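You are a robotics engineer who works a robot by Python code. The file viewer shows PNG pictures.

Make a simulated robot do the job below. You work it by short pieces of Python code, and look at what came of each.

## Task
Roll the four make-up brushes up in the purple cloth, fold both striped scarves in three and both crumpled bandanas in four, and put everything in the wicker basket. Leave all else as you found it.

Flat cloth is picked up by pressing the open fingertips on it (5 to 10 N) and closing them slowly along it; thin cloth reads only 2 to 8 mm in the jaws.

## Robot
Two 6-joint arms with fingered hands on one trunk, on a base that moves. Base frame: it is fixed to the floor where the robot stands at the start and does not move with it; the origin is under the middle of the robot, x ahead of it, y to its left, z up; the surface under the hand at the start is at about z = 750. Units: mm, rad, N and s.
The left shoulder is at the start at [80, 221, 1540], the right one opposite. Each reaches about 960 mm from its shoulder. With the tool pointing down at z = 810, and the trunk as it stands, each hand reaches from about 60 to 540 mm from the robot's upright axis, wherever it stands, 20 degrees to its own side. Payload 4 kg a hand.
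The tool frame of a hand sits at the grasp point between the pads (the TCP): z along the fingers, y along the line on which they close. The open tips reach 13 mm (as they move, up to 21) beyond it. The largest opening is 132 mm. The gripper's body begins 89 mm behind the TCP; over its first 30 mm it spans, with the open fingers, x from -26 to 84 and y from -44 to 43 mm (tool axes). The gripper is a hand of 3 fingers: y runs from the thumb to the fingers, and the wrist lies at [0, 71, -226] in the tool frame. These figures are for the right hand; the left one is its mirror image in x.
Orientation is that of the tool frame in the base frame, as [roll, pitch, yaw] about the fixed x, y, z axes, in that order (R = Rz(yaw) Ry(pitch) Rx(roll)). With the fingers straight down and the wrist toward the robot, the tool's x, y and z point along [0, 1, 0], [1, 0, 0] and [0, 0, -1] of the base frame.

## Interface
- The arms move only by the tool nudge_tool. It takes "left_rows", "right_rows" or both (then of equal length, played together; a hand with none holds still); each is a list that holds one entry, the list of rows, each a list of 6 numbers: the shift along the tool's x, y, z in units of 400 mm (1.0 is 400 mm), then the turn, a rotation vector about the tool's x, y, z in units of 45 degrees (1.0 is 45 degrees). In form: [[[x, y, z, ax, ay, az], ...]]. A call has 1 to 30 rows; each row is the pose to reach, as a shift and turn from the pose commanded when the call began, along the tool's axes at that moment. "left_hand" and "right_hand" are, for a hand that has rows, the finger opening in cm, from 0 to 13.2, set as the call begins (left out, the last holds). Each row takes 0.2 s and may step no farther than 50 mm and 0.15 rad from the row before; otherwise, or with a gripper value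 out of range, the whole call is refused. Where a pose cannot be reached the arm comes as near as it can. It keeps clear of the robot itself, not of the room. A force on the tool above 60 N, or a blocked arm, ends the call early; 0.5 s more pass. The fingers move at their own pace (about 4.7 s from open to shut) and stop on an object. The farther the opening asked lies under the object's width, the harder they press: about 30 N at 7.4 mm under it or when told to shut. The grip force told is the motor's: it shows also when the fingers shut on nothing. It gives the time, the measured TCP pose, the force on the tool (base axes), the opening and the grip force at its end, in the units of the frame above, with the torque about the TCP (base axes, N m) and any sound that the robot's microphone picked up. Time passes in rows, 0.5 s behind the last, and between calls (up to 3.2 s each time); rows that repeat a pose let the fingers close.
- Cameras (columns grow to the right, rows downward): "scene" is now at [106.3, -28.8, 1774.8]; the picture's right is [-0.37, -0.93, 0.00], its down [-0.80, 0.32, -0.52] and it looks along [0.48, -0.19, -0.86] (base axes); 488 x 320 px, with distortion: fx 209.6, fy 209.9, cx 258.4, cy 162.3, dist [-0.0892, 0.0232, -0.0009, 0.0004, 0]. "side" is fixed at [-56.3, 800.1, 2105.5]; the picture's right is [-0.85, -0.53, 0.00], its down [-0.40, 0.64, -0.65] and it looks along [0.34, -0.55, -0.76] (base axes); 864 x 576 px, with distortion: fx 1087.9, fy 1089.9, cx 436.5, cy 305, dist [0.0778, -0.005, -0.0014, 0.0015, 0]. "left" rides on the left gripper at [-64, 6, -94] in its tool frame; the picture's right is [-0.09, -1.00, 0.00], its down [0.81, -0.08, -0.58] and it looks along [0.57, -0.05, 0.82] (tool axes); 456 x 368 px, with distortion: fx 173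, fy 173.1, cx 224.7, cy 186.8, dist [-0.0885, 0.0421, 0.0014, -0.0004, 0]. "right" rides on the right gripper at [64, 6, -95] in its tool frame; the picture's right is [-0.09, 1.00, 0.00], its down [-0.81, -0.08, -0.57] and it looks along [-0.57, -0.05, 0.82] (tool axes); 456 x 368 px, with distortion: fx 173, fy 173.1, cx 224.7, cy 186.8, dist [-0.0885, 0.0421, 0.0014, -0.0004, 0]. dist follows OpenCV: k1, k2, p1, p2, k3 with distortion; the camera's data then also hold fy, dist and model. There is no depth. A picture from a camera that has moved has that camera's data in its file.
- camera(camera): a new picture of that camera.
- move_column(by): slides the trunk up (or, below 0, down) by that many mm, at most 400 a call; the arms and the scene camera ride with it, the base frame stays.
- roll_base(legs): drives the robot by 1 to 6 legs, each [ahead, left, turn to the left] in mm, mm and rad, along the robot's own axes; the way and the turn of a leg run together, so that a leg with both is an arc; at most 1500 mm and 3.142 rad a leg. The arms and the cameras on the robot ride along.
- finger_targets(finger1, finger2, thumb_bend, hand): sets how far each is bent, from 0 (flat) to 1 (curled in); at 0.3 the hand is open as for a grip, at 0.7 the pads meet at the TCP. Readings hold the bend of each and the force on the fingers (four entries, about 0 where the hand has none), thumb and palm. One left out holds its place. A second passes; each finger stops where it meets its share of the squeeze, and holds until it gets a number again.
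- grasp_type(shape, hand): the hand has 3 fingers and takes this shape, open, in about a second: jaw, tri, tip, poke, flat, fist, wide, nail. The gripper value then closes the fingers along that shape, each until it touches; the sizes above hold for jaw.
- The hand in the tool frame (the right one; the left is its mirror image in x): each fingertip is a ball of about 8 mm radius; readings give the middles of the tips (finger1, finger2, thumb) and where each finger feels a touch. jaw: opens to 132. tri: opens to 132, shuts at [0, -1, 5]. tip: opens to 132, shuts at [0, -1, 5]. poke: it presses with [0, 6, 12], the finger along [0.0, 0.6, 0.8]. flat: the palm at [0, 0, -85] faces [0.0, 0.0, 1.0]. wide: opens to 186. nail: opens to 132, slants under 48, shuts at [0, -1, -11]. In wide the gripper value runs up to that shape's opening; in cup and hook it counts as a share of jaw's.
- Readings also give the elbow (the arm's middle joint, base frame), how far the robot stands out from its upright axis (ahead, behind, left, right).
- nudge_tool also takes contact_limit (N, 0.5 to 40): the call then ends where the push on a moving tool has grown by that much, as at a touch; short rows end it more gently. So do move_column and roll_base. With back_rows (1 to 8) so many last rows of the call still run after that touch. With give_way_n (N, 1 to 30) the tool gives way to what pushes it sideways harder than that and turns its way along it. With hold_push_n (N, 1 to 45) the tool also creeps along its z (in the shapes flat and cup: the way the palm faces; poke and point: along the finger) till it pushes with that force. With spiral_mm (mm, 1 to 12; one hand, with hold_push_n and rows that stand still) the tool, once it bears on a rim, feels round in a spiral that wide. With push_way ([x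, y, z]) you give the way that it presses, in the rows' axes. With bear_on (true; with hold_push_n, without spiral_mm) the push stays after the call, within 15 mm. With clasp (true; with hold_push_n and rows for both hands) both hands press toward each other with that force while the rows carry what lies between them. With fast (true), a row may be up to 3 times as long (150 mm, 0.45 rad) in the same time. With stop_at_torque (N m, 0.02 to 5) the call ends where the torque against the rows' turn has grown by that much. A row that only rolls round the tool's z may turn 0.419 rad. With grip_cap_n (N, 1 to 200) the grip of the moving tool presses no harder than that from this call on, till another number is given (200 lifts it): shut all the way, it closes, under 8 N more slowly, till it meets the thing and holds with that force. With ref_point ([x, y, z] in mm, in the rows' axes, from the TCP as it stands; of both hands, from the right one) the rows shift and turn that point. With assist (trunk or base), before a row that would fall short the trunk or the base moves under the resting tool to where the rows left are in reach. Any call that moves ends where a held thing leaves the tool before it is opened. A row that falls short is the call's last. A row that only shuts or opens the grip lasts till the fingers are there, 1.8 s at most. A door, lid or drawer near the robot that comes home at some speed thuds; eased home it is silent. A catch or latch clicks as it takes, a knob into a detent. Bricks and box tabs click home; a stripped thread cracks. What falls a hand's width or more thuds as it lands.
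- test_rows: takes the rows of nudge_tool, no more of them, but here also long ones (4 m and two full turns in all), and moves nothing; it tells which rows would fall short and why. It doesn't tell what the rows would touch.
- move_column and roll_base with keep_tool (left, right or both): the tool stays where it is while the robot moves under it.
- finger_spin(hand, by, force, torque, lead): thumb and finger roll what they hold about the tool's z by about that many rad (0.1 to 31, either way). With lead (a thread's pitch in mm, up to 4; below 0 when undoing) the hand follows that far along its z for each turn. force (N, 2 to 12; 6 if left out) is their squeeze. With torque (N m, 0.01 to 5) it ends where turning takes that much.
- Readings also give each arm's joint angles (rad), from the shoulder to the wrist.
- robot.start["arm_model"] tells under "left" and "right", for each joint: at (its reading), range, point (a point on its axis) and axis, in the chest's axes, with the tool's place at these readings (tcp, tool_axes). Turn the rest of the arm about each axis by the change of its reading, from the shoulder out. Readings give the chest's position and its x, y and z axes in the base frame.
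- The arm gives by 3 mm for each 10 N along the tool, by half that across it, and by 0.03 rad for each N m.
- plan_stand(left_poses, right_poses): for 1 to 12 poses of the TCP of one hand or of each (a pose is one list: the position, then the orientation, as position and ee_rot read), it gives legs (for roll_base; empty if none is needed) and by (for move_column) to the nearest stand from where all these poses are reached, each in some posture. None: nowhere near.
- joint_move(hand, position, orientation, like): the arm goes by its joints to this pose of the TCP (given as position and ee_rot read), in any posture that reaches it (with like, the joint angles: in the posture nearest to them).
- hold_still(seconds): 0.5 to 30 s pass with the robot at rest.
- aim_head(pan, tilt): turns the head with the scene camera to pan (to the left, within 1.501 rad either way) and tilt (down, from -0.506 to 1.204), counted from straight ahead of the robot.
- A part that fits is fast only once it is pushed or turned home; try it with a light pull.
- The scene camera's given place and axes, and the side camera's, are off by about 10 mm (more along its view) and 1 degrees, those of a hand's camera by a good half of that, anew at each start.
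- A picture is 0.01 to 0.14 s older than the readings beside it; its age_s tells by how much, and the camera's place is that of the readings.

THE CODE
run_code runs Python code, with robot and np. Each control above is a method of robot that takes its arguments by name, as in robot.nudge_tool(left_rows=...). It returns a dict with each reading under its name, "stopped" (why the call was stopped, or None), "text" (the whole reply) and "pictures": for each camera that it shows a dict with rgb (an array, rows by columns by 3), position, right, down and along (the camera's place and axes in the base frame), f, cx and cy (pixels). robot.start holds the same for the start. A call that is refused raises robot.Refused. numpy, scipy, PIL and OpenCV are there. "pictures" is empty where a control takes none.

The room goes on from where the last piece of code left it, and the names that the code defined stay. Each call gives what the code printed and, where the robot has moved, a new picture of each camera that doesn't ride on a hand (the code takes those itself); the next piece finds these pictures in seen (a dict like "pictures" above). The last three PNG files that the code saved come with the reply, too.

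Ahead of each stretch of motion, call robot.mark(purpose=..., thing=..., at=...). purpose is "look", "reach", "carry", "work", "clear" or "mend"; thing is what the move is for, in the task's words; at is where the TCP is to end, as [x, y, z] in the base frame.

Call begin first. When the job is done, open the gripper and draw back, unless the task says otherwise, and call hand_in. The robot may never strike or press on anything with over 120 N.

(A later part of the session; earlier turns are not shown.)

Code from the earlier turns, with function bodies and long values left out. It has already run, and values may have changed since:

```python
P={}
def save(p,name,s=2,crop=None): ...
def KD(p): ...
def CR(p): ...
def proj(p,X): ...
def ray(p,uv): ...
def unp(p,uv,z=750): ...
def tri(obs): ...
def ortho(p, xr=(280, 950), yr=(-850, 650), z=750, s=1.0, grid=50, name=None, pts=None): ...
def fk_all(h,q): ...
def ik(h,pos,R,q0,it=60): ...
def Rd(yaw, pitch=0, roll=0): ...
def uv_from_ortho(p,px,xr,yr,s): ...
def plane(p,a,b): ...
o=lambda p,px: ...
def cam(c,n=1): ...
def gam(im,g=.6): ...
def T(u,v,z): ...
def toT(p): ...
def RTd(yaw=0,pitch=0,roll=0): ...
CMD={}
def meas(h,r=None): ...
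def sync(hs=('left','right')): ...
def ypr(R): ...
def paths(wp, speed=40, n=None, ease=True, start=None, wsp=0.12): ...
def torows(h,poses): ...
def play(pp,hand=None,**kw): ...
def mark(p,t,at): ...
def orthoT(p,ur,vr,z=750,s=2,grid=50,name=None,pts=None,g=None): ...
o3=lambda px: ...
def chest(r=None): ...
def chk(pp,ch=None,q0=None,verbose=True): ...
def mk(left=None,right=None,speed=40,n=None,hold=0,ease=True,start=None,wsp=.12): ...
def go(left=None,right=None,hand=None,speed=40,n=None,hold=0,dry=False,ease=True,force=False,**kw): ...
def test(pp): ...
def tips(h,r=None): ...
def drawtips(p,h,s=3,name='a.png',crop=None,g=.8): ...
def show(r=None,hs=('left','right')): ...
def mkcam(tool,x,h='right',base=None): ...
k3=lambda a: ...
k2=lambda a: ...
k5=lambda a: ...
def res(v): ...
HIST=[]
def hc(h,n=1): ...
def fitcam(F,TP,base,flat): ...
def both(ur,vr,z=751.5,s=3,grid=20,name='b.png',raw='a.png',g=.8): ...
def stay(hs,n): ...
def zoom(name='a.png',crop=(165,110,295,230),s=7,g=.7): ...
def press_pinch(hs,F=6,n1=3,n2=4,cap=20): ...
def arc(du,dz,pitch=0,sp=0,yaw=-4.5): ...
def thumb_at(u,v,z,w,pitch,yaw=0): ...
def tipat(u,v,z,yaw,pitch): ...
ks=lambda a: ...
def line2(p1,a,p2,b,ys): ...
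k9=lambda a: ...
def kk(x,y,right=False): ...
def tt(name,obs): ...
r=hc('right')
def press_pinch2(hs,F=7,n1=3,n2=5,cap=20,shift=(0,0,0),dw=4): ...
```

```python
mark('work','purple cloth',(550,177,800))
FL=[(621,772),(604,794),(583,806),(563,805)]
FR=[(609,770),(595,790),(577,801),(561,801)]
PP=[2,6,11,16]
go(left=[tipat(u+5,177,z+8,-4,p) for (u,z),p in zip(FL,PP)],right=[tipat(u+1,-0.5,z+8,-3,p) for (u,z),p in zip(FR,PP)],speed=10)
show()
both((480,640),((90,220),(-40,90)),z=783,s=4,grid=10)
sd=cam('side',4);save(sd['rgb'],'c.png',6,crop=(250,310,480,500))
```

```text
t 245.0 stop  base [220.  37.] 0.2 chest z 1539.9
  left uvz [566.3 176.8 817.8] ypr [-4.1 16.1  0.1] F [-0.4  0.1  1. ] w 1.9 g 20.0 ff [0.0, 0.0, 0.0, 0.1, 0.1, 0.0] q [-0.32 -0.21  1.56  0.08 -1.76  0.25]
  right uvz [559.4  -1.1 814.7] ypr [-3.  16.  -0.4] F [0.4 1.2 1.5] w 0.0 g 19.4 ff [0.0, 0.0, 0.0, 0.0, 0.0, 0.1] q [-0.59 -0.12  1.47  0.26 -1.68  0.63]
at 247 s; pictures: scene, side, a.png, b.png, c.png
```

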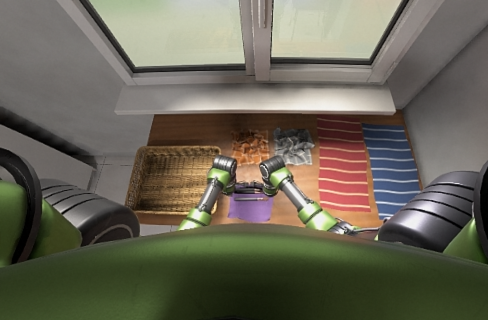

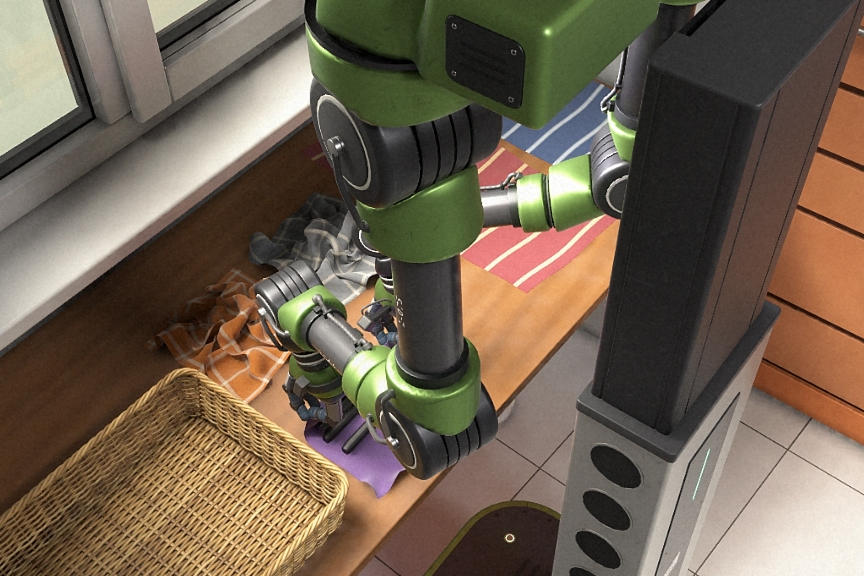

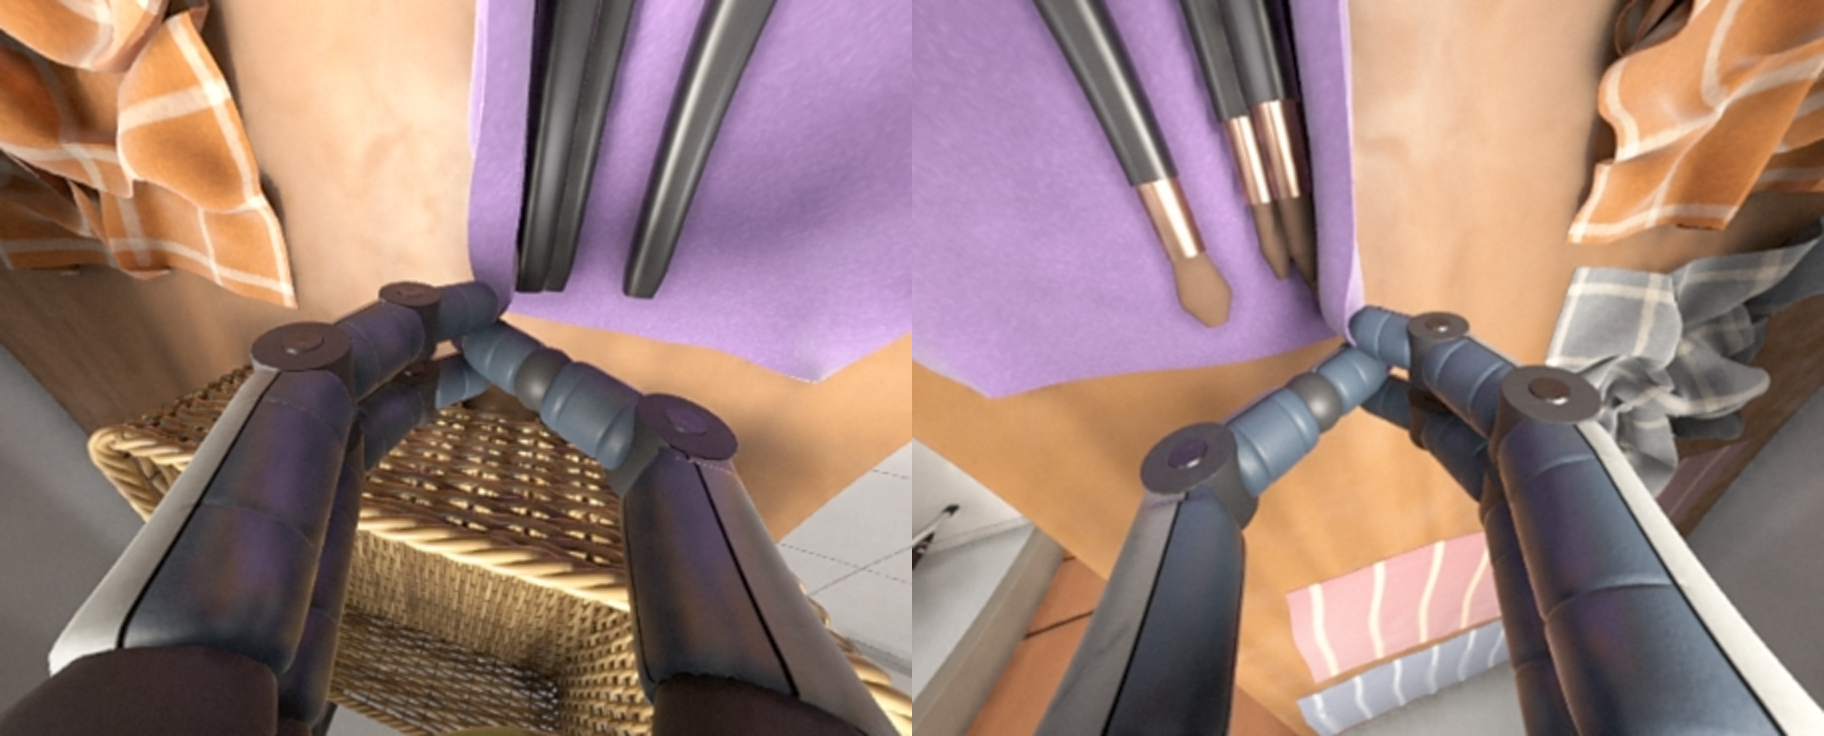

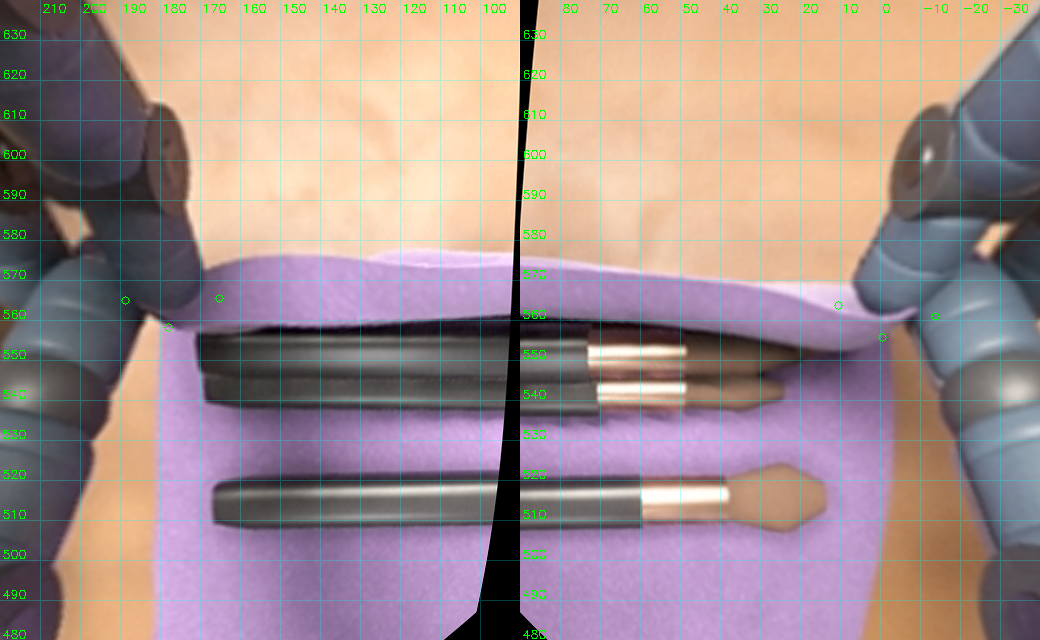

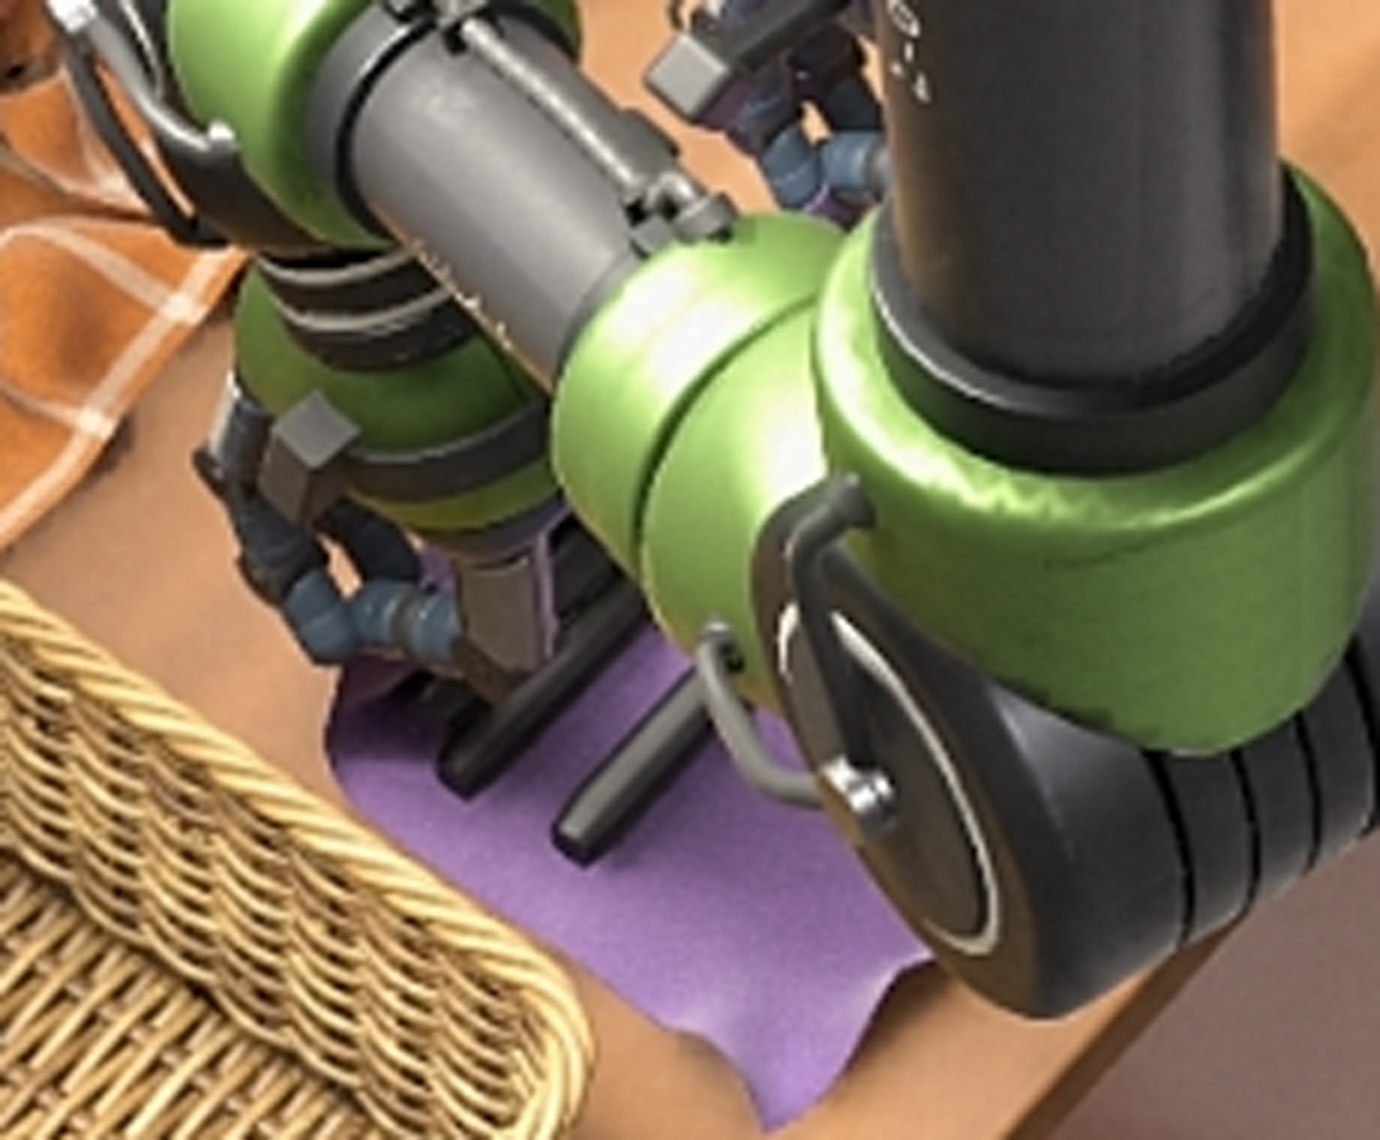

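```python
FL=[(553,799),(545,792),(541,787)]
FR=[(554,797),(548,791),(544,787)]
PP=[21,26,30]
go(left=[tipat(u+5,177,z+8,-3,p) for (u,z),p in zip(FL,PP)],right=[tipat(u+1,-0.3,z+8,-2,p) for (u,z),p in zip(FR,PP)],speed=6)
show()
both((480,640),((90,220),(-40,90)),z=778,s=4,grid=10)
sd=cam('side',4);save(sd['rgb'],'c.png',6,crop=(250,310,480,500))
```

```text
t 248.8 stop  base [220.  37.] 0.2 chest z 1540.0
  left uvz [542.9 177.4 799.1] ypr [-3.  29.9  0.2] F [-0.4 -0.2  1.7] w 1.9 g 20.3 ff [0.1, 0.1, 0.0, 0.1, 0.0, 0.1] q [-0.43 -0.37  1.61  0.04 -1.42  0.37]
  right uvz [ 5.413e+02 -4.000e-01  8.003e+02] ypr [-2.3 29.8 -0.4] F [ 0.9 -0.   2.1] w 0.0 g 19.4 ff [0.1, 0.0, 0.0, 0.0, 0.1, 0.1] q [-0.76 -0.25  1.52  0.14 -1.4   0.76]
at 249 s; pictures: scene, side, a.png, b.png, c.png
```

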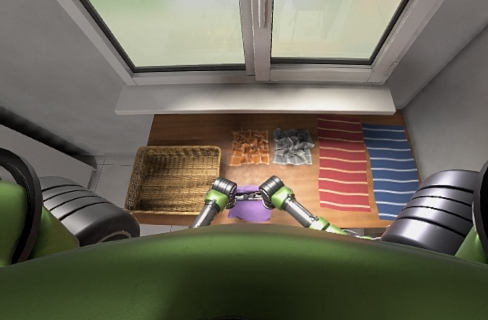

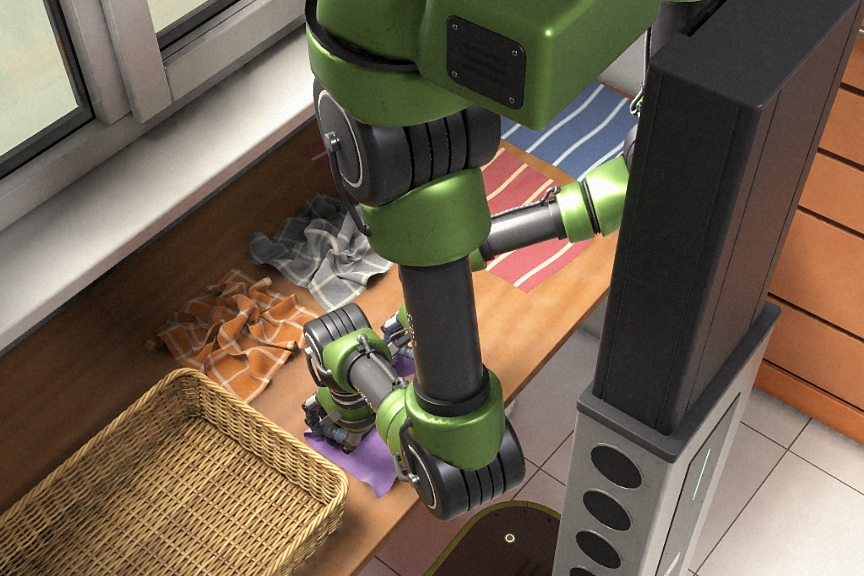

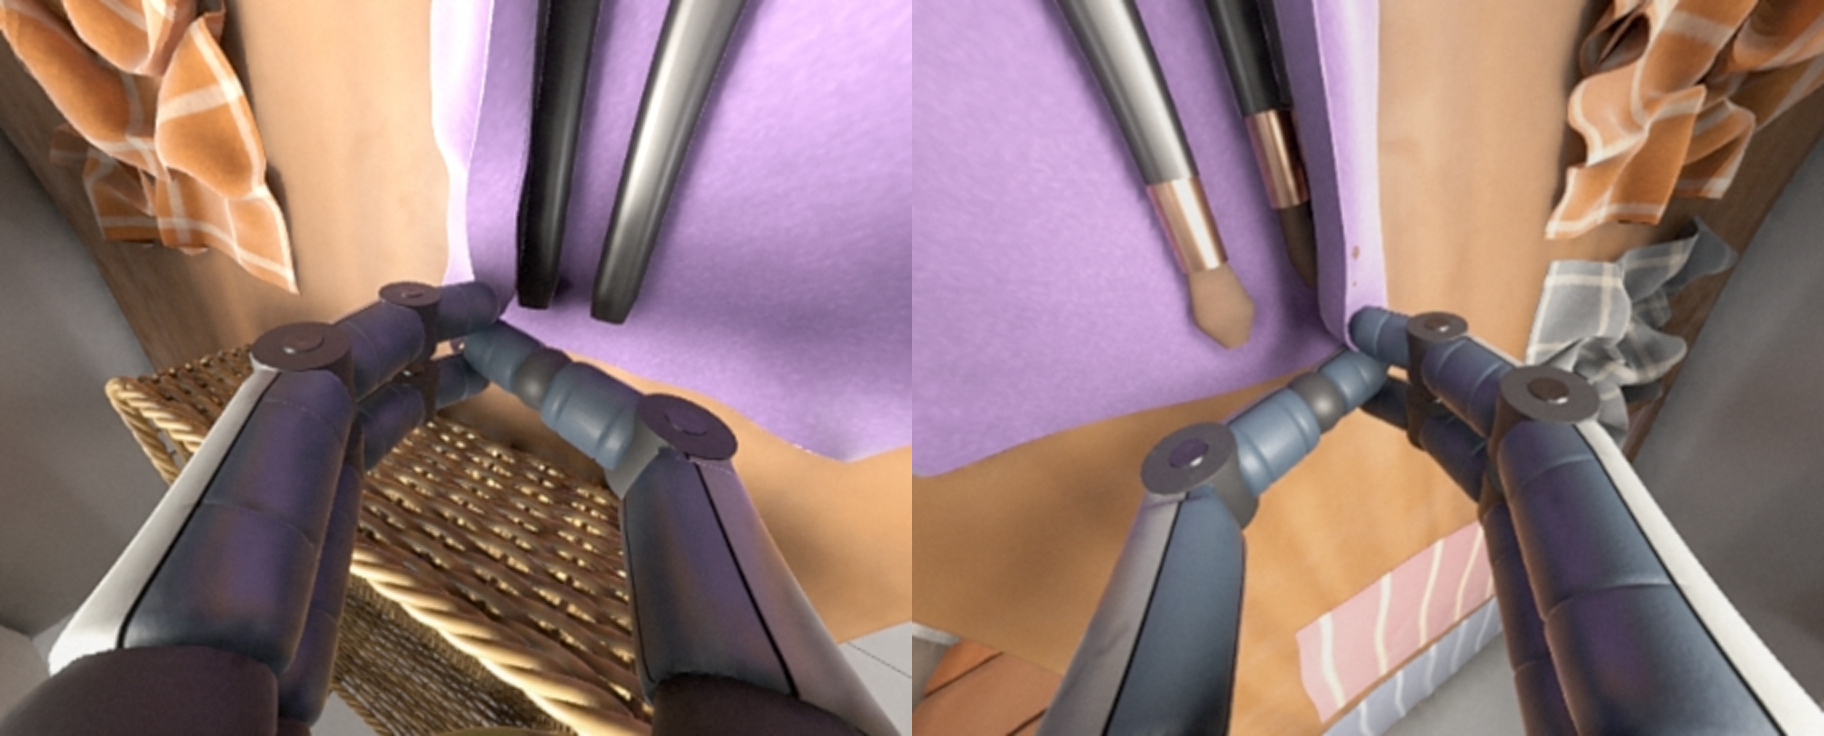

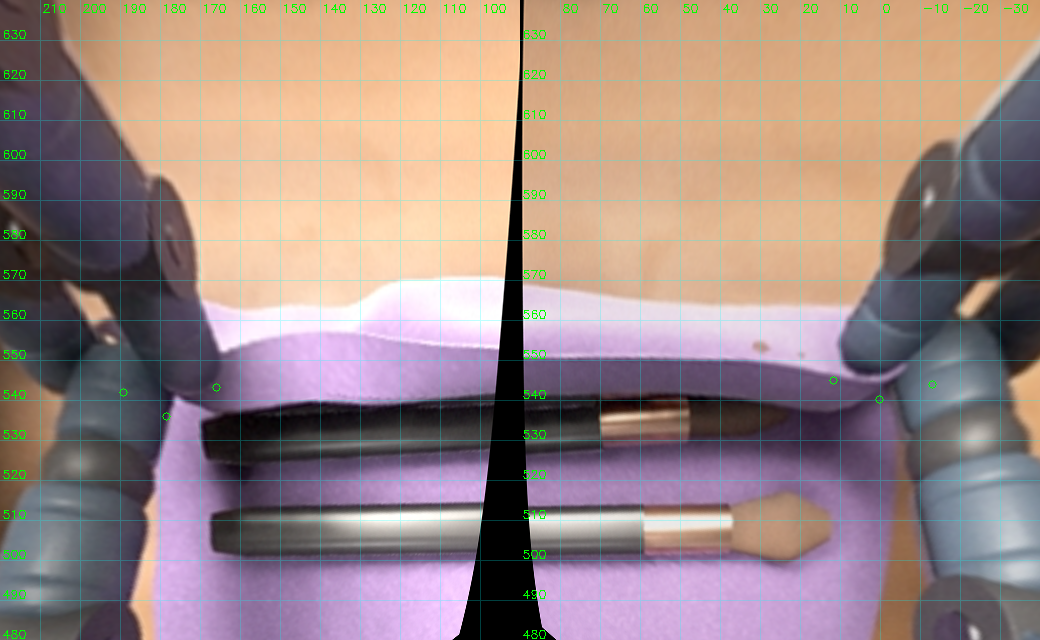

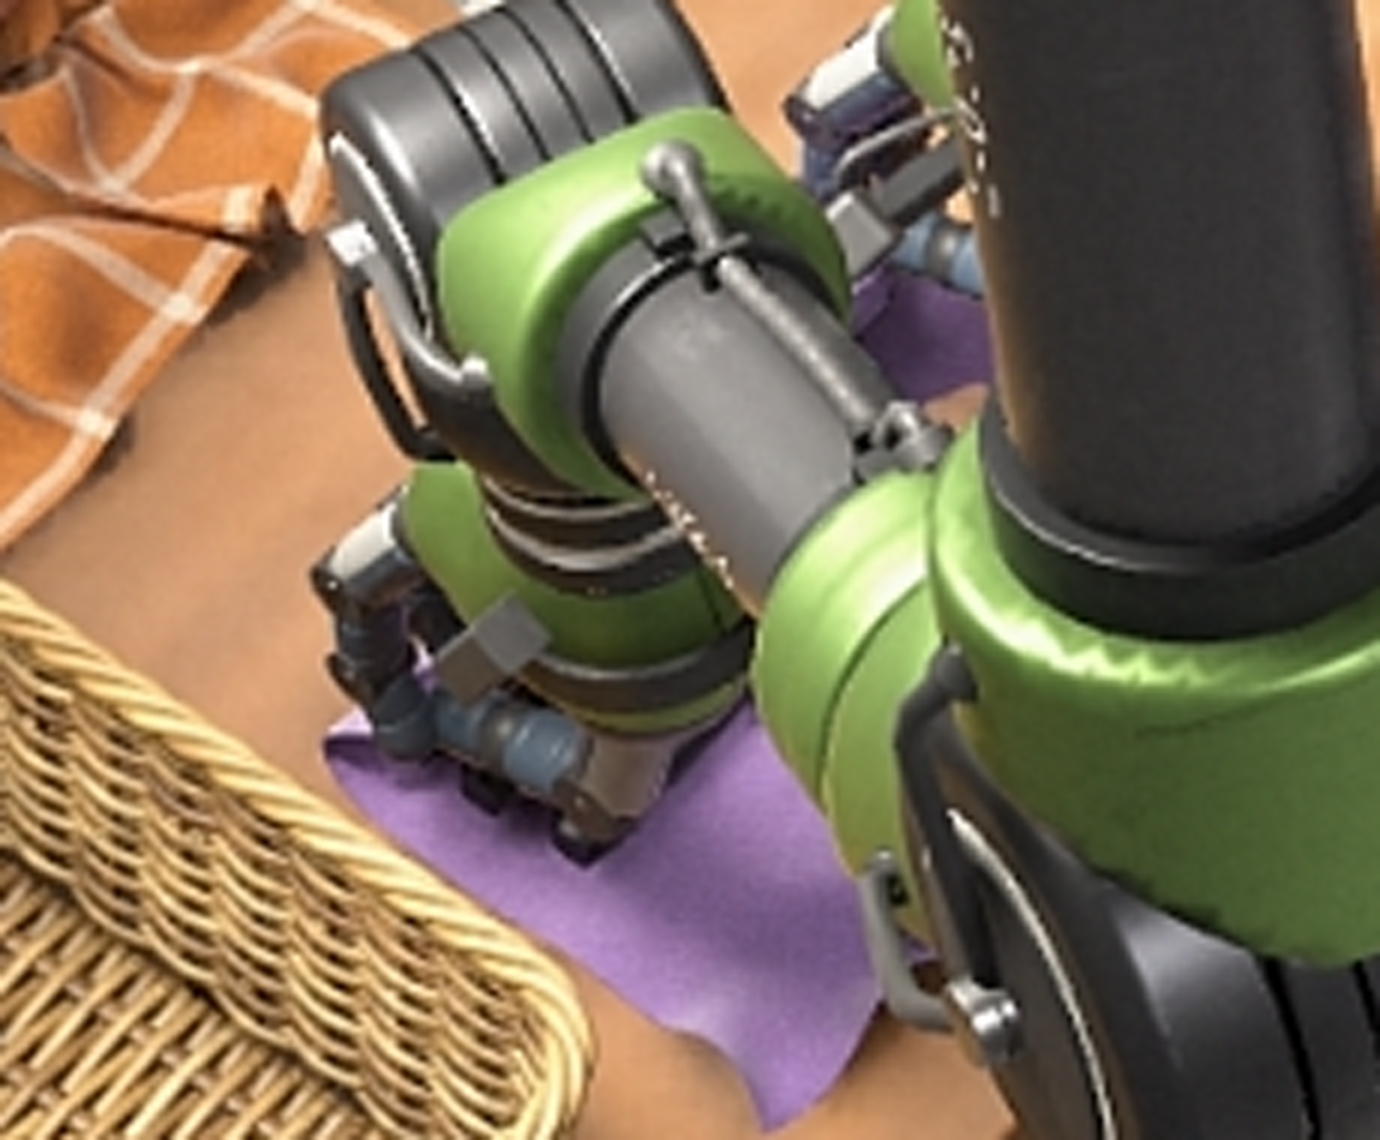

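```python
play(stay(['left','right'],3),hand={'left':20,'right':20})
mark('clear','purple cloth',(525,190,835))
go(left=[(544,181,810,-3,28,0),(540,190,826,-2,20,0),(530,195,835,-1,12,0)],right=[(542,-4,811,-2,28,0),(539,-12,826,-2,20,0),(530,-15,835,-1,12,0)],speed=12,hold=1)
show()
both((480,640),((90,220),(-40,90)),z=772,s=4,grid=10)
sd=cam('side',4);save(sd['rgb'],'c.png',6,crop=(250,310,480,500))
```

```text
t 252.2 stop  base [220.  37.] 0.2 chest z 1540.0
  left uvz [529.9 195.6 834.7] ypr [-1.2 12.  -0.2] F [-0.3 -0.   0.6] w 19.9 g 0.0 ff [0.1, 0.0, 0.1, 0.0, 0.0, 0.0] q [-0.26 -0.28  1.67  0.11 -1.86  0.24]
  right uvz [528.4 -15.1 835.9] ypr [-1.1 11.9 -0.2] F [-0.1 -0.  -0.3] w 20.2 g 0.0 ff [0.0, 0.0, 0.0, 0.0, 0.0, 0.0] q [-0.58 -0.18  1.59  0.28 -1.81  0.62]
at 252 s; pictures: scene, side, a.png, b.png, c.png
```

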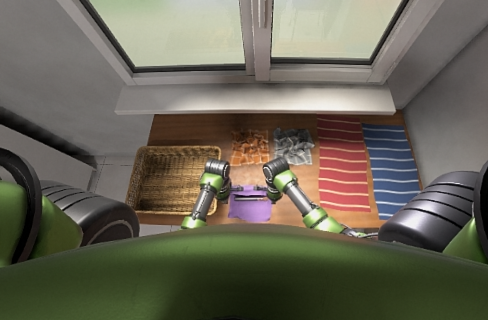

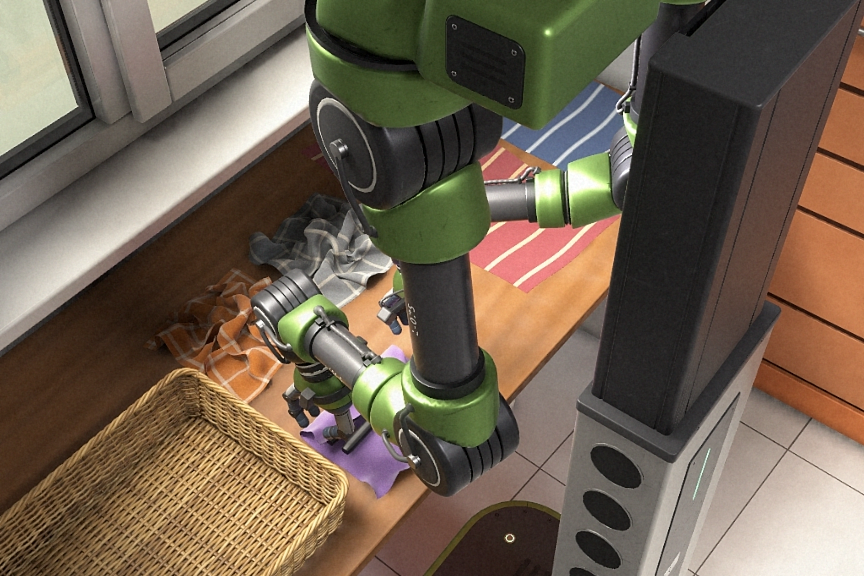

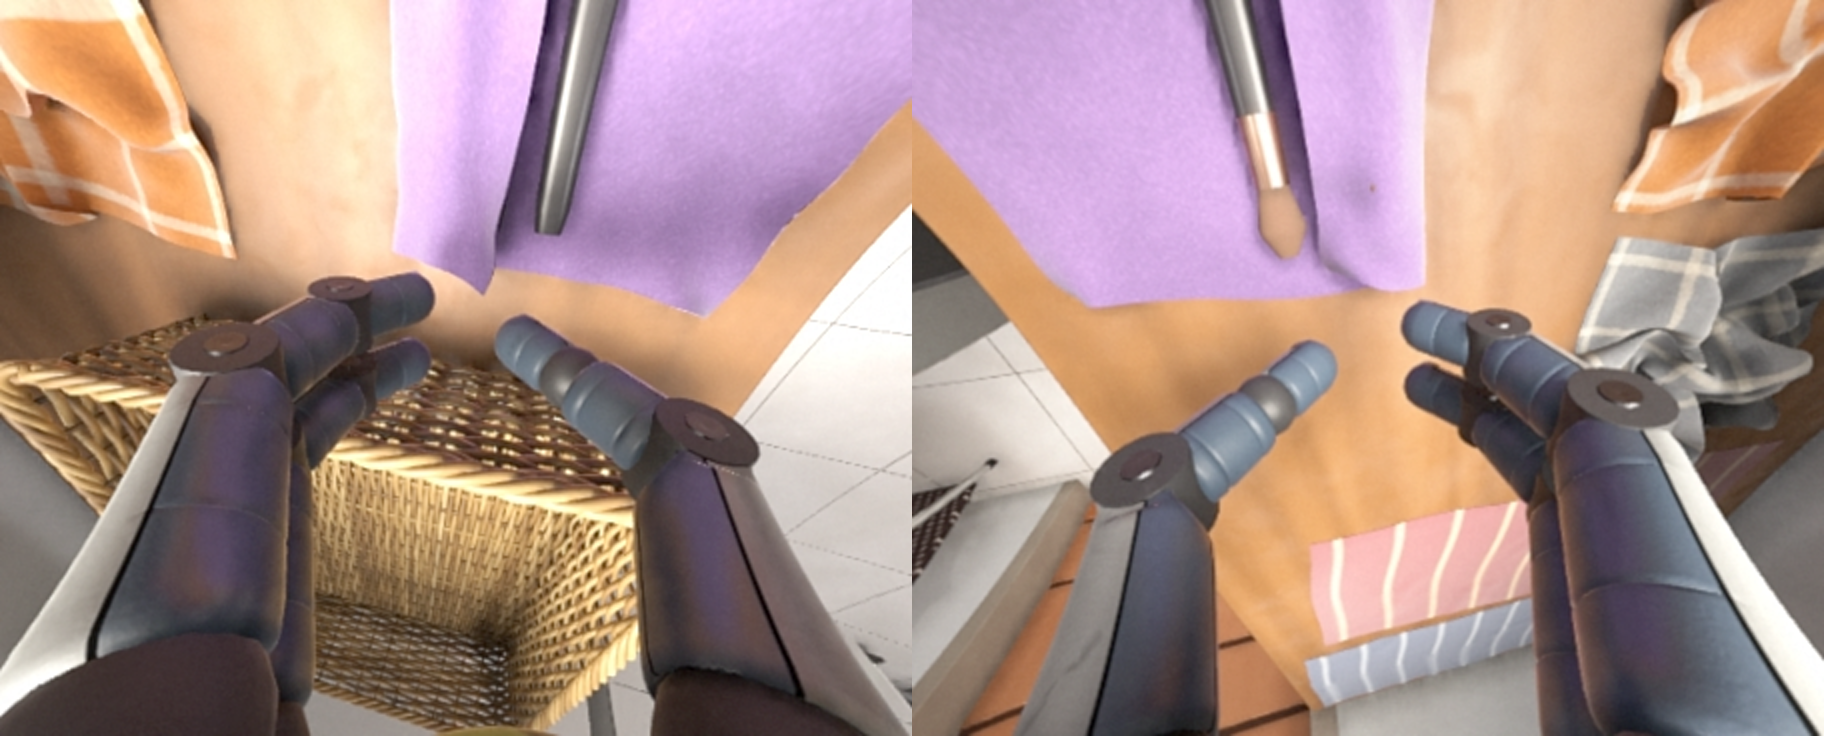

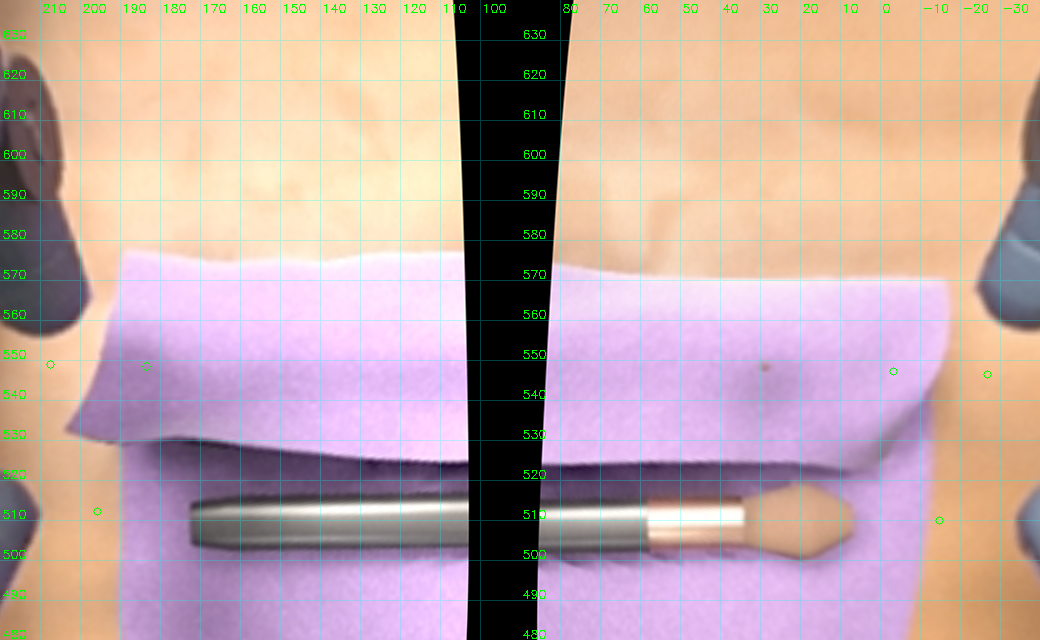

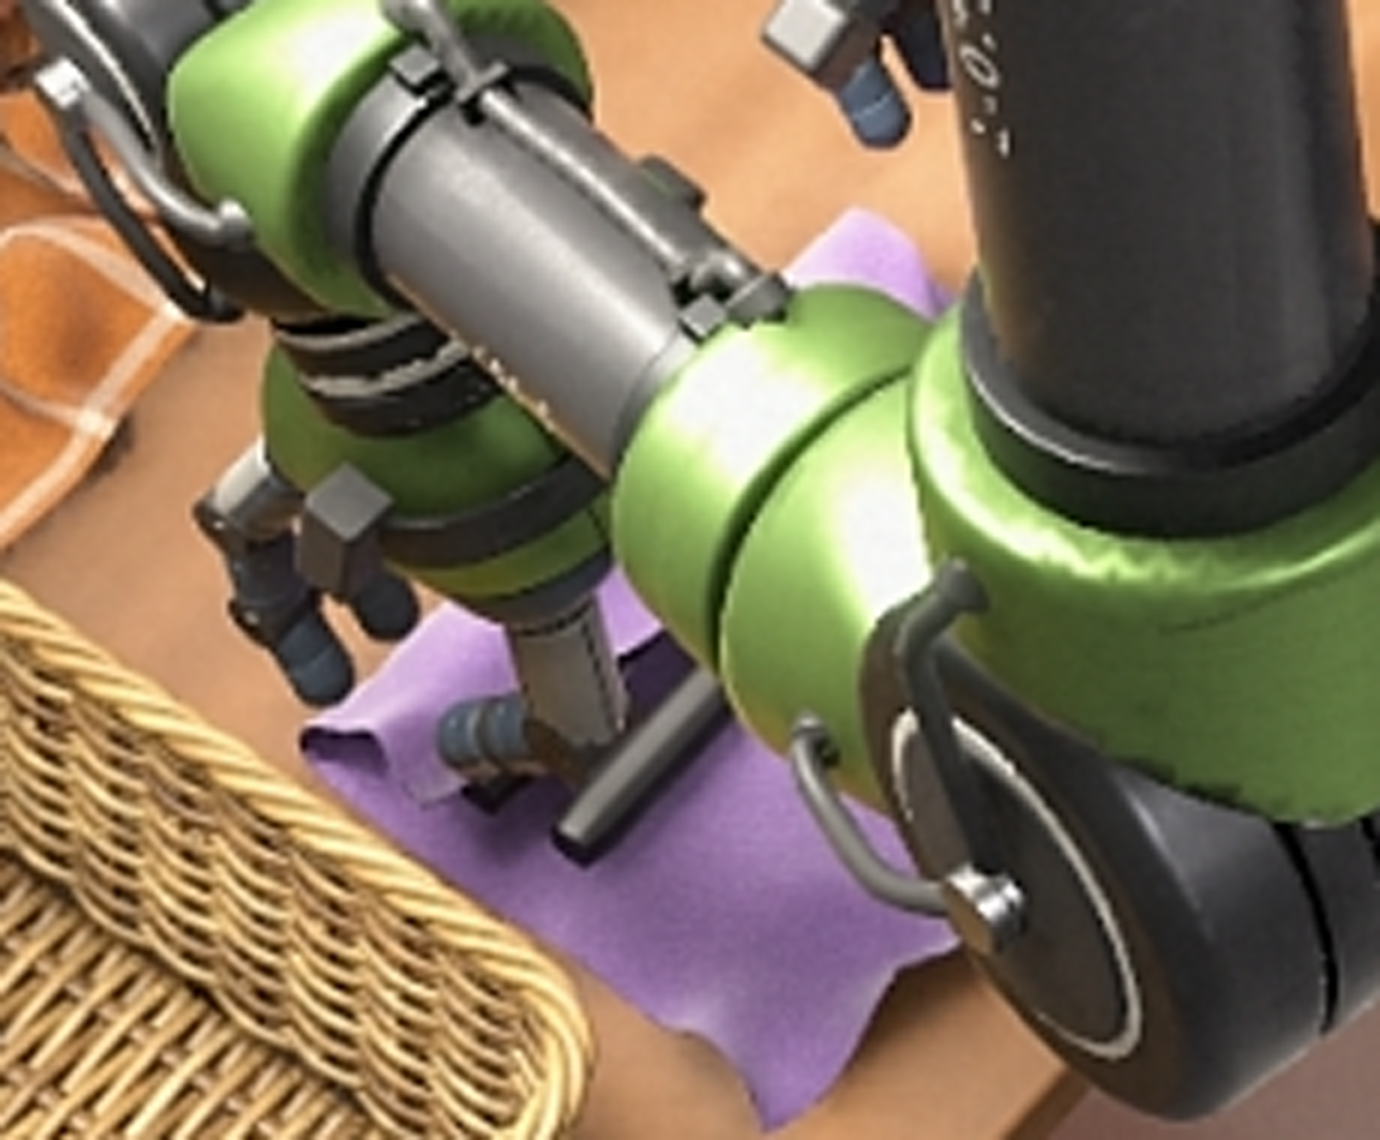

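```python
def k6(x,y,crop=(250,310),s=6): return (crop[0]+(x+.5)/s-.5,crop[1]+(y+.5)/s-.5)
L=P['left'];R=P['right'];Lp,Rp=HIST[-4:-2]
tt('inner L corner',[(L,kk(486,294)),(sd,k6(415,801))])
tt('fold L',[(L,kk(393,250)),(sd,k6(300,742))])
tt('b4 end',[(L,kk(547,233)),(sd,k6(575,845))])
tt('NL corner',[(L,kk(703,316)),(sd,k6(772,1131))])
tt('spot',[(R,kk(1372,188,1)),(Rp,kk(1355,252,1))])
tt('NR corner',[(R,kk(1087,306,1)),(HIST[-5],kk(990,398,1))])
both((380,600),((90,220),(-40,90)),z=753,s=3.5,grid=10)
sc=cam('scene',6);orthoT(sc,(370,620),(-60,230),755,3,20,name='c.png');
```

```text
inner L corner [531.5 198.6 785.8] [[np.float64(-2.0), np.float64(0.8)], [np.float64(1.2), np.float64(0.4)]]
fold L [581.  191.8 759.8] [[np.float64(0.5), np.float64(-0.1)], [np.float64(-0.3), np.float64(-0.2)]]
b4 end [507.6 173.9 759.8] [[np.float64(0.8), np.float64(-0.5)], [np.float64(-0.5), np.float64(-0.0)]]
NL corner [422.5 203.  751.2] [[np.float64(1.3), np.float64(-0.7)], [np.float64(-0.8), np.float64(0.2)]]
spot [544.8  32.8 792.4] [[np.float64(1.4), np.float64(-2.7)], [np.float64(-1.4), np.float64(3.3)]]
NR corner [413.9  -3.  756.6] [[np.float64(0.6), np.float64(0.4)], [np.float64(-0.9), np.float64(-0.3)]]
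at 252 s; pictures: a.png, b.png, c.png
```

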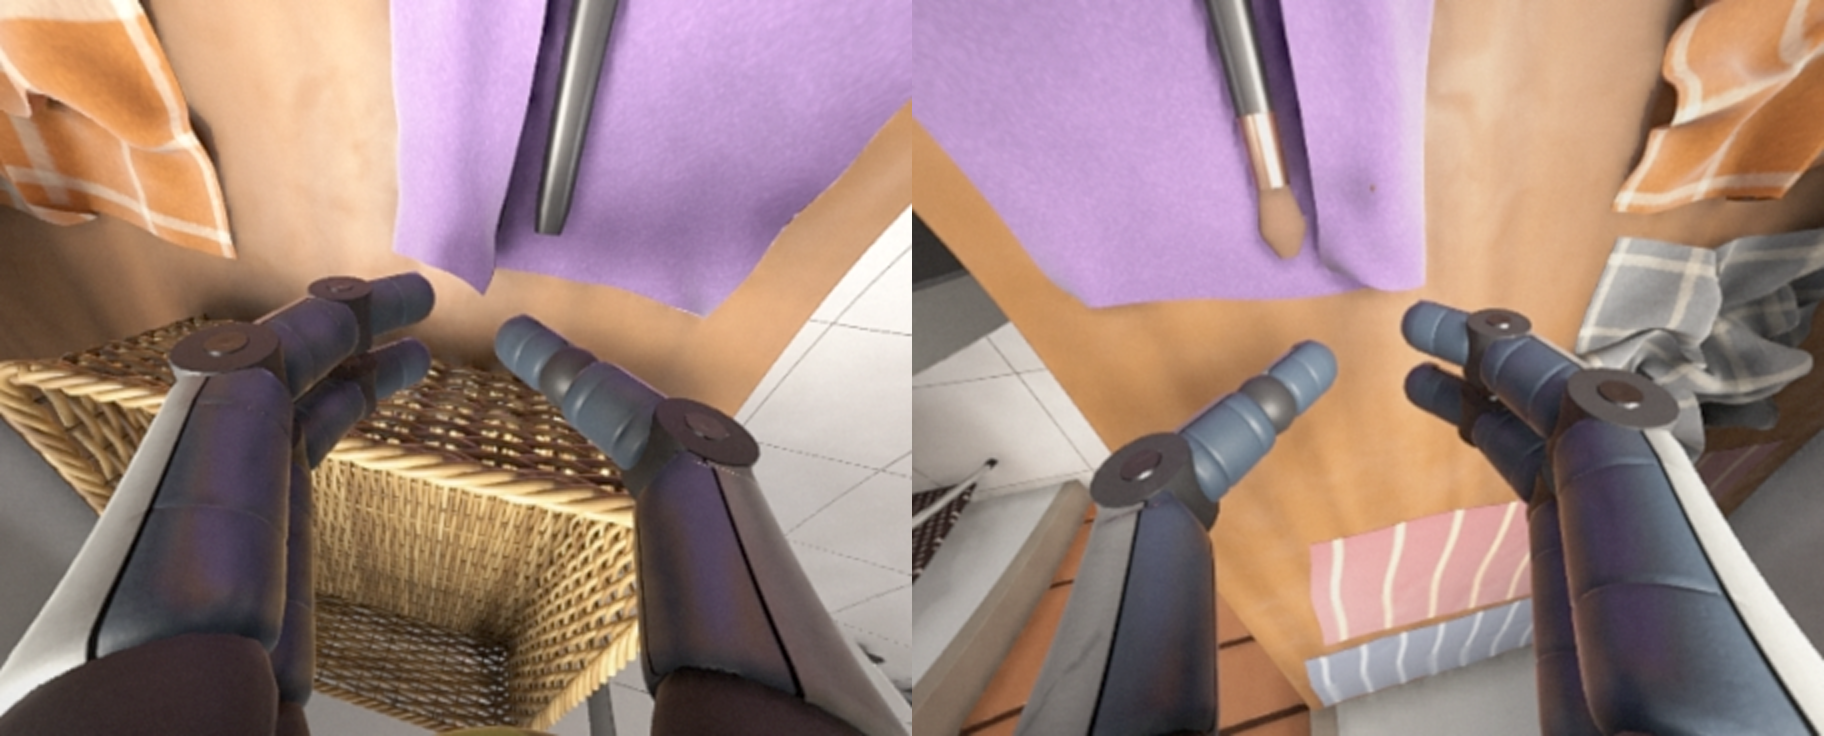

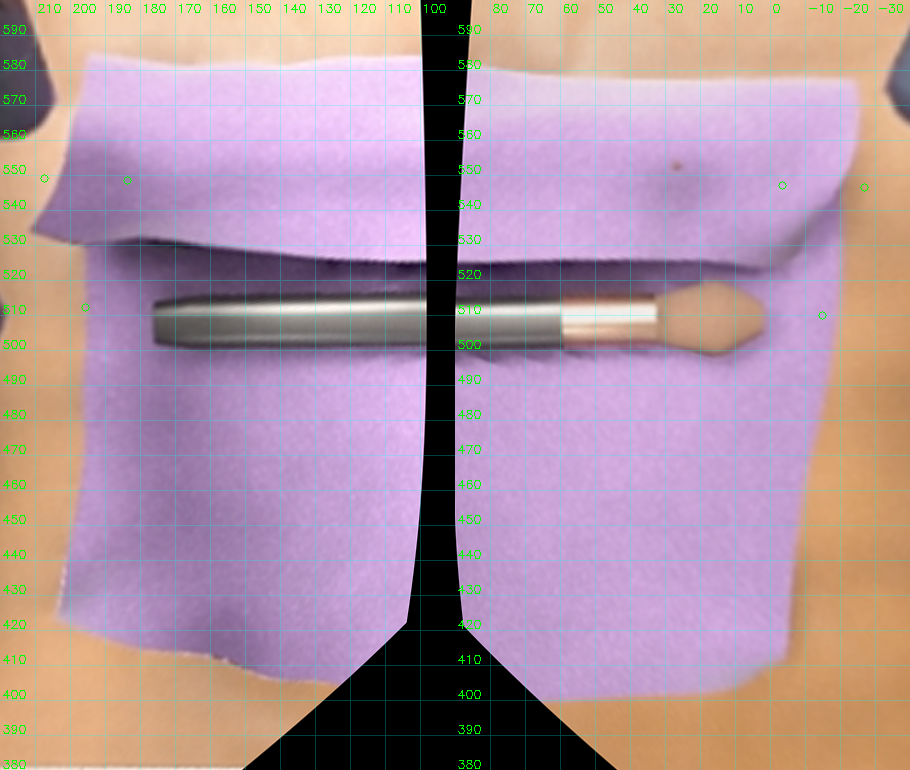

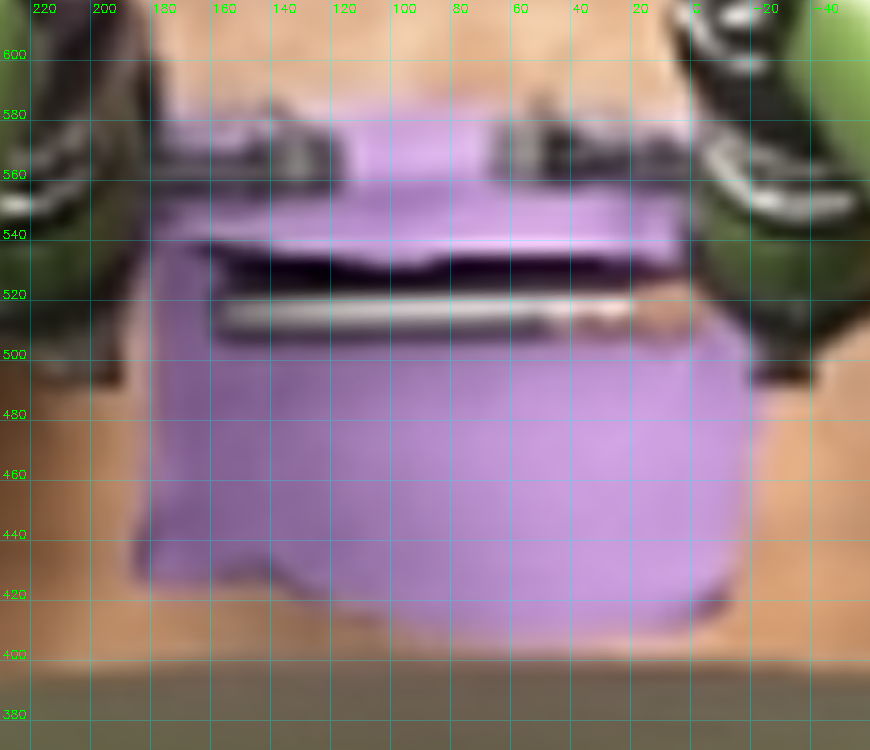

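```python
mark('work','make-up brushes',(549,110,768))
go(left=[(535,165,835,-1,8,0),(541,118,815,-1,2,0),(541,110,795,-1,0,0)],right=[(490,-25,838,-2,13,0),(440,-25,830,-3,15,0),(420,-20,820,-4,15,0)],speed=20,hand={'left':94},hold=7)
show()
l=hc('left');save(gam(l['rgb'],.8),'a.png',2)
orthoT(l,(470,620),(30,210),762,5,10,name='b.png',pts=toT(tips('left')),g=.9);
```

```text
t 255.3 stop  base [220.  37.] 0.2 chest z 1540.0
  left uvz [540.6 109.7 794.6] ypr [-1.2  0.3  0.1] F [-0.9 -0.3  0.4] w 94.7 g 0.1 ff [0.1, 0.0, 0.0, 0.1, 0.0, 0.0] q [-0.46 -0.01  1.26  0.28 -1.88  0.43]
  right uvz [418.7 -20.4 821.2] ypr [-4.2 14.8 -0.1] F [-0.3  0.1  1.2] w 20.2 g 0.1 ff [0.0, 0.0, 0.1, 0.1, 0.0, 0.0] q [-0.88 -0.42  1.73  0.36 -1.56  0.91]
  extra {'left_mean force': [-0.66, -0.01, 0.21], 'right_mean force': [-0.22, 0.21, 1.25]}
at 255 s; pictures: scene, side, a.png, b.png
```

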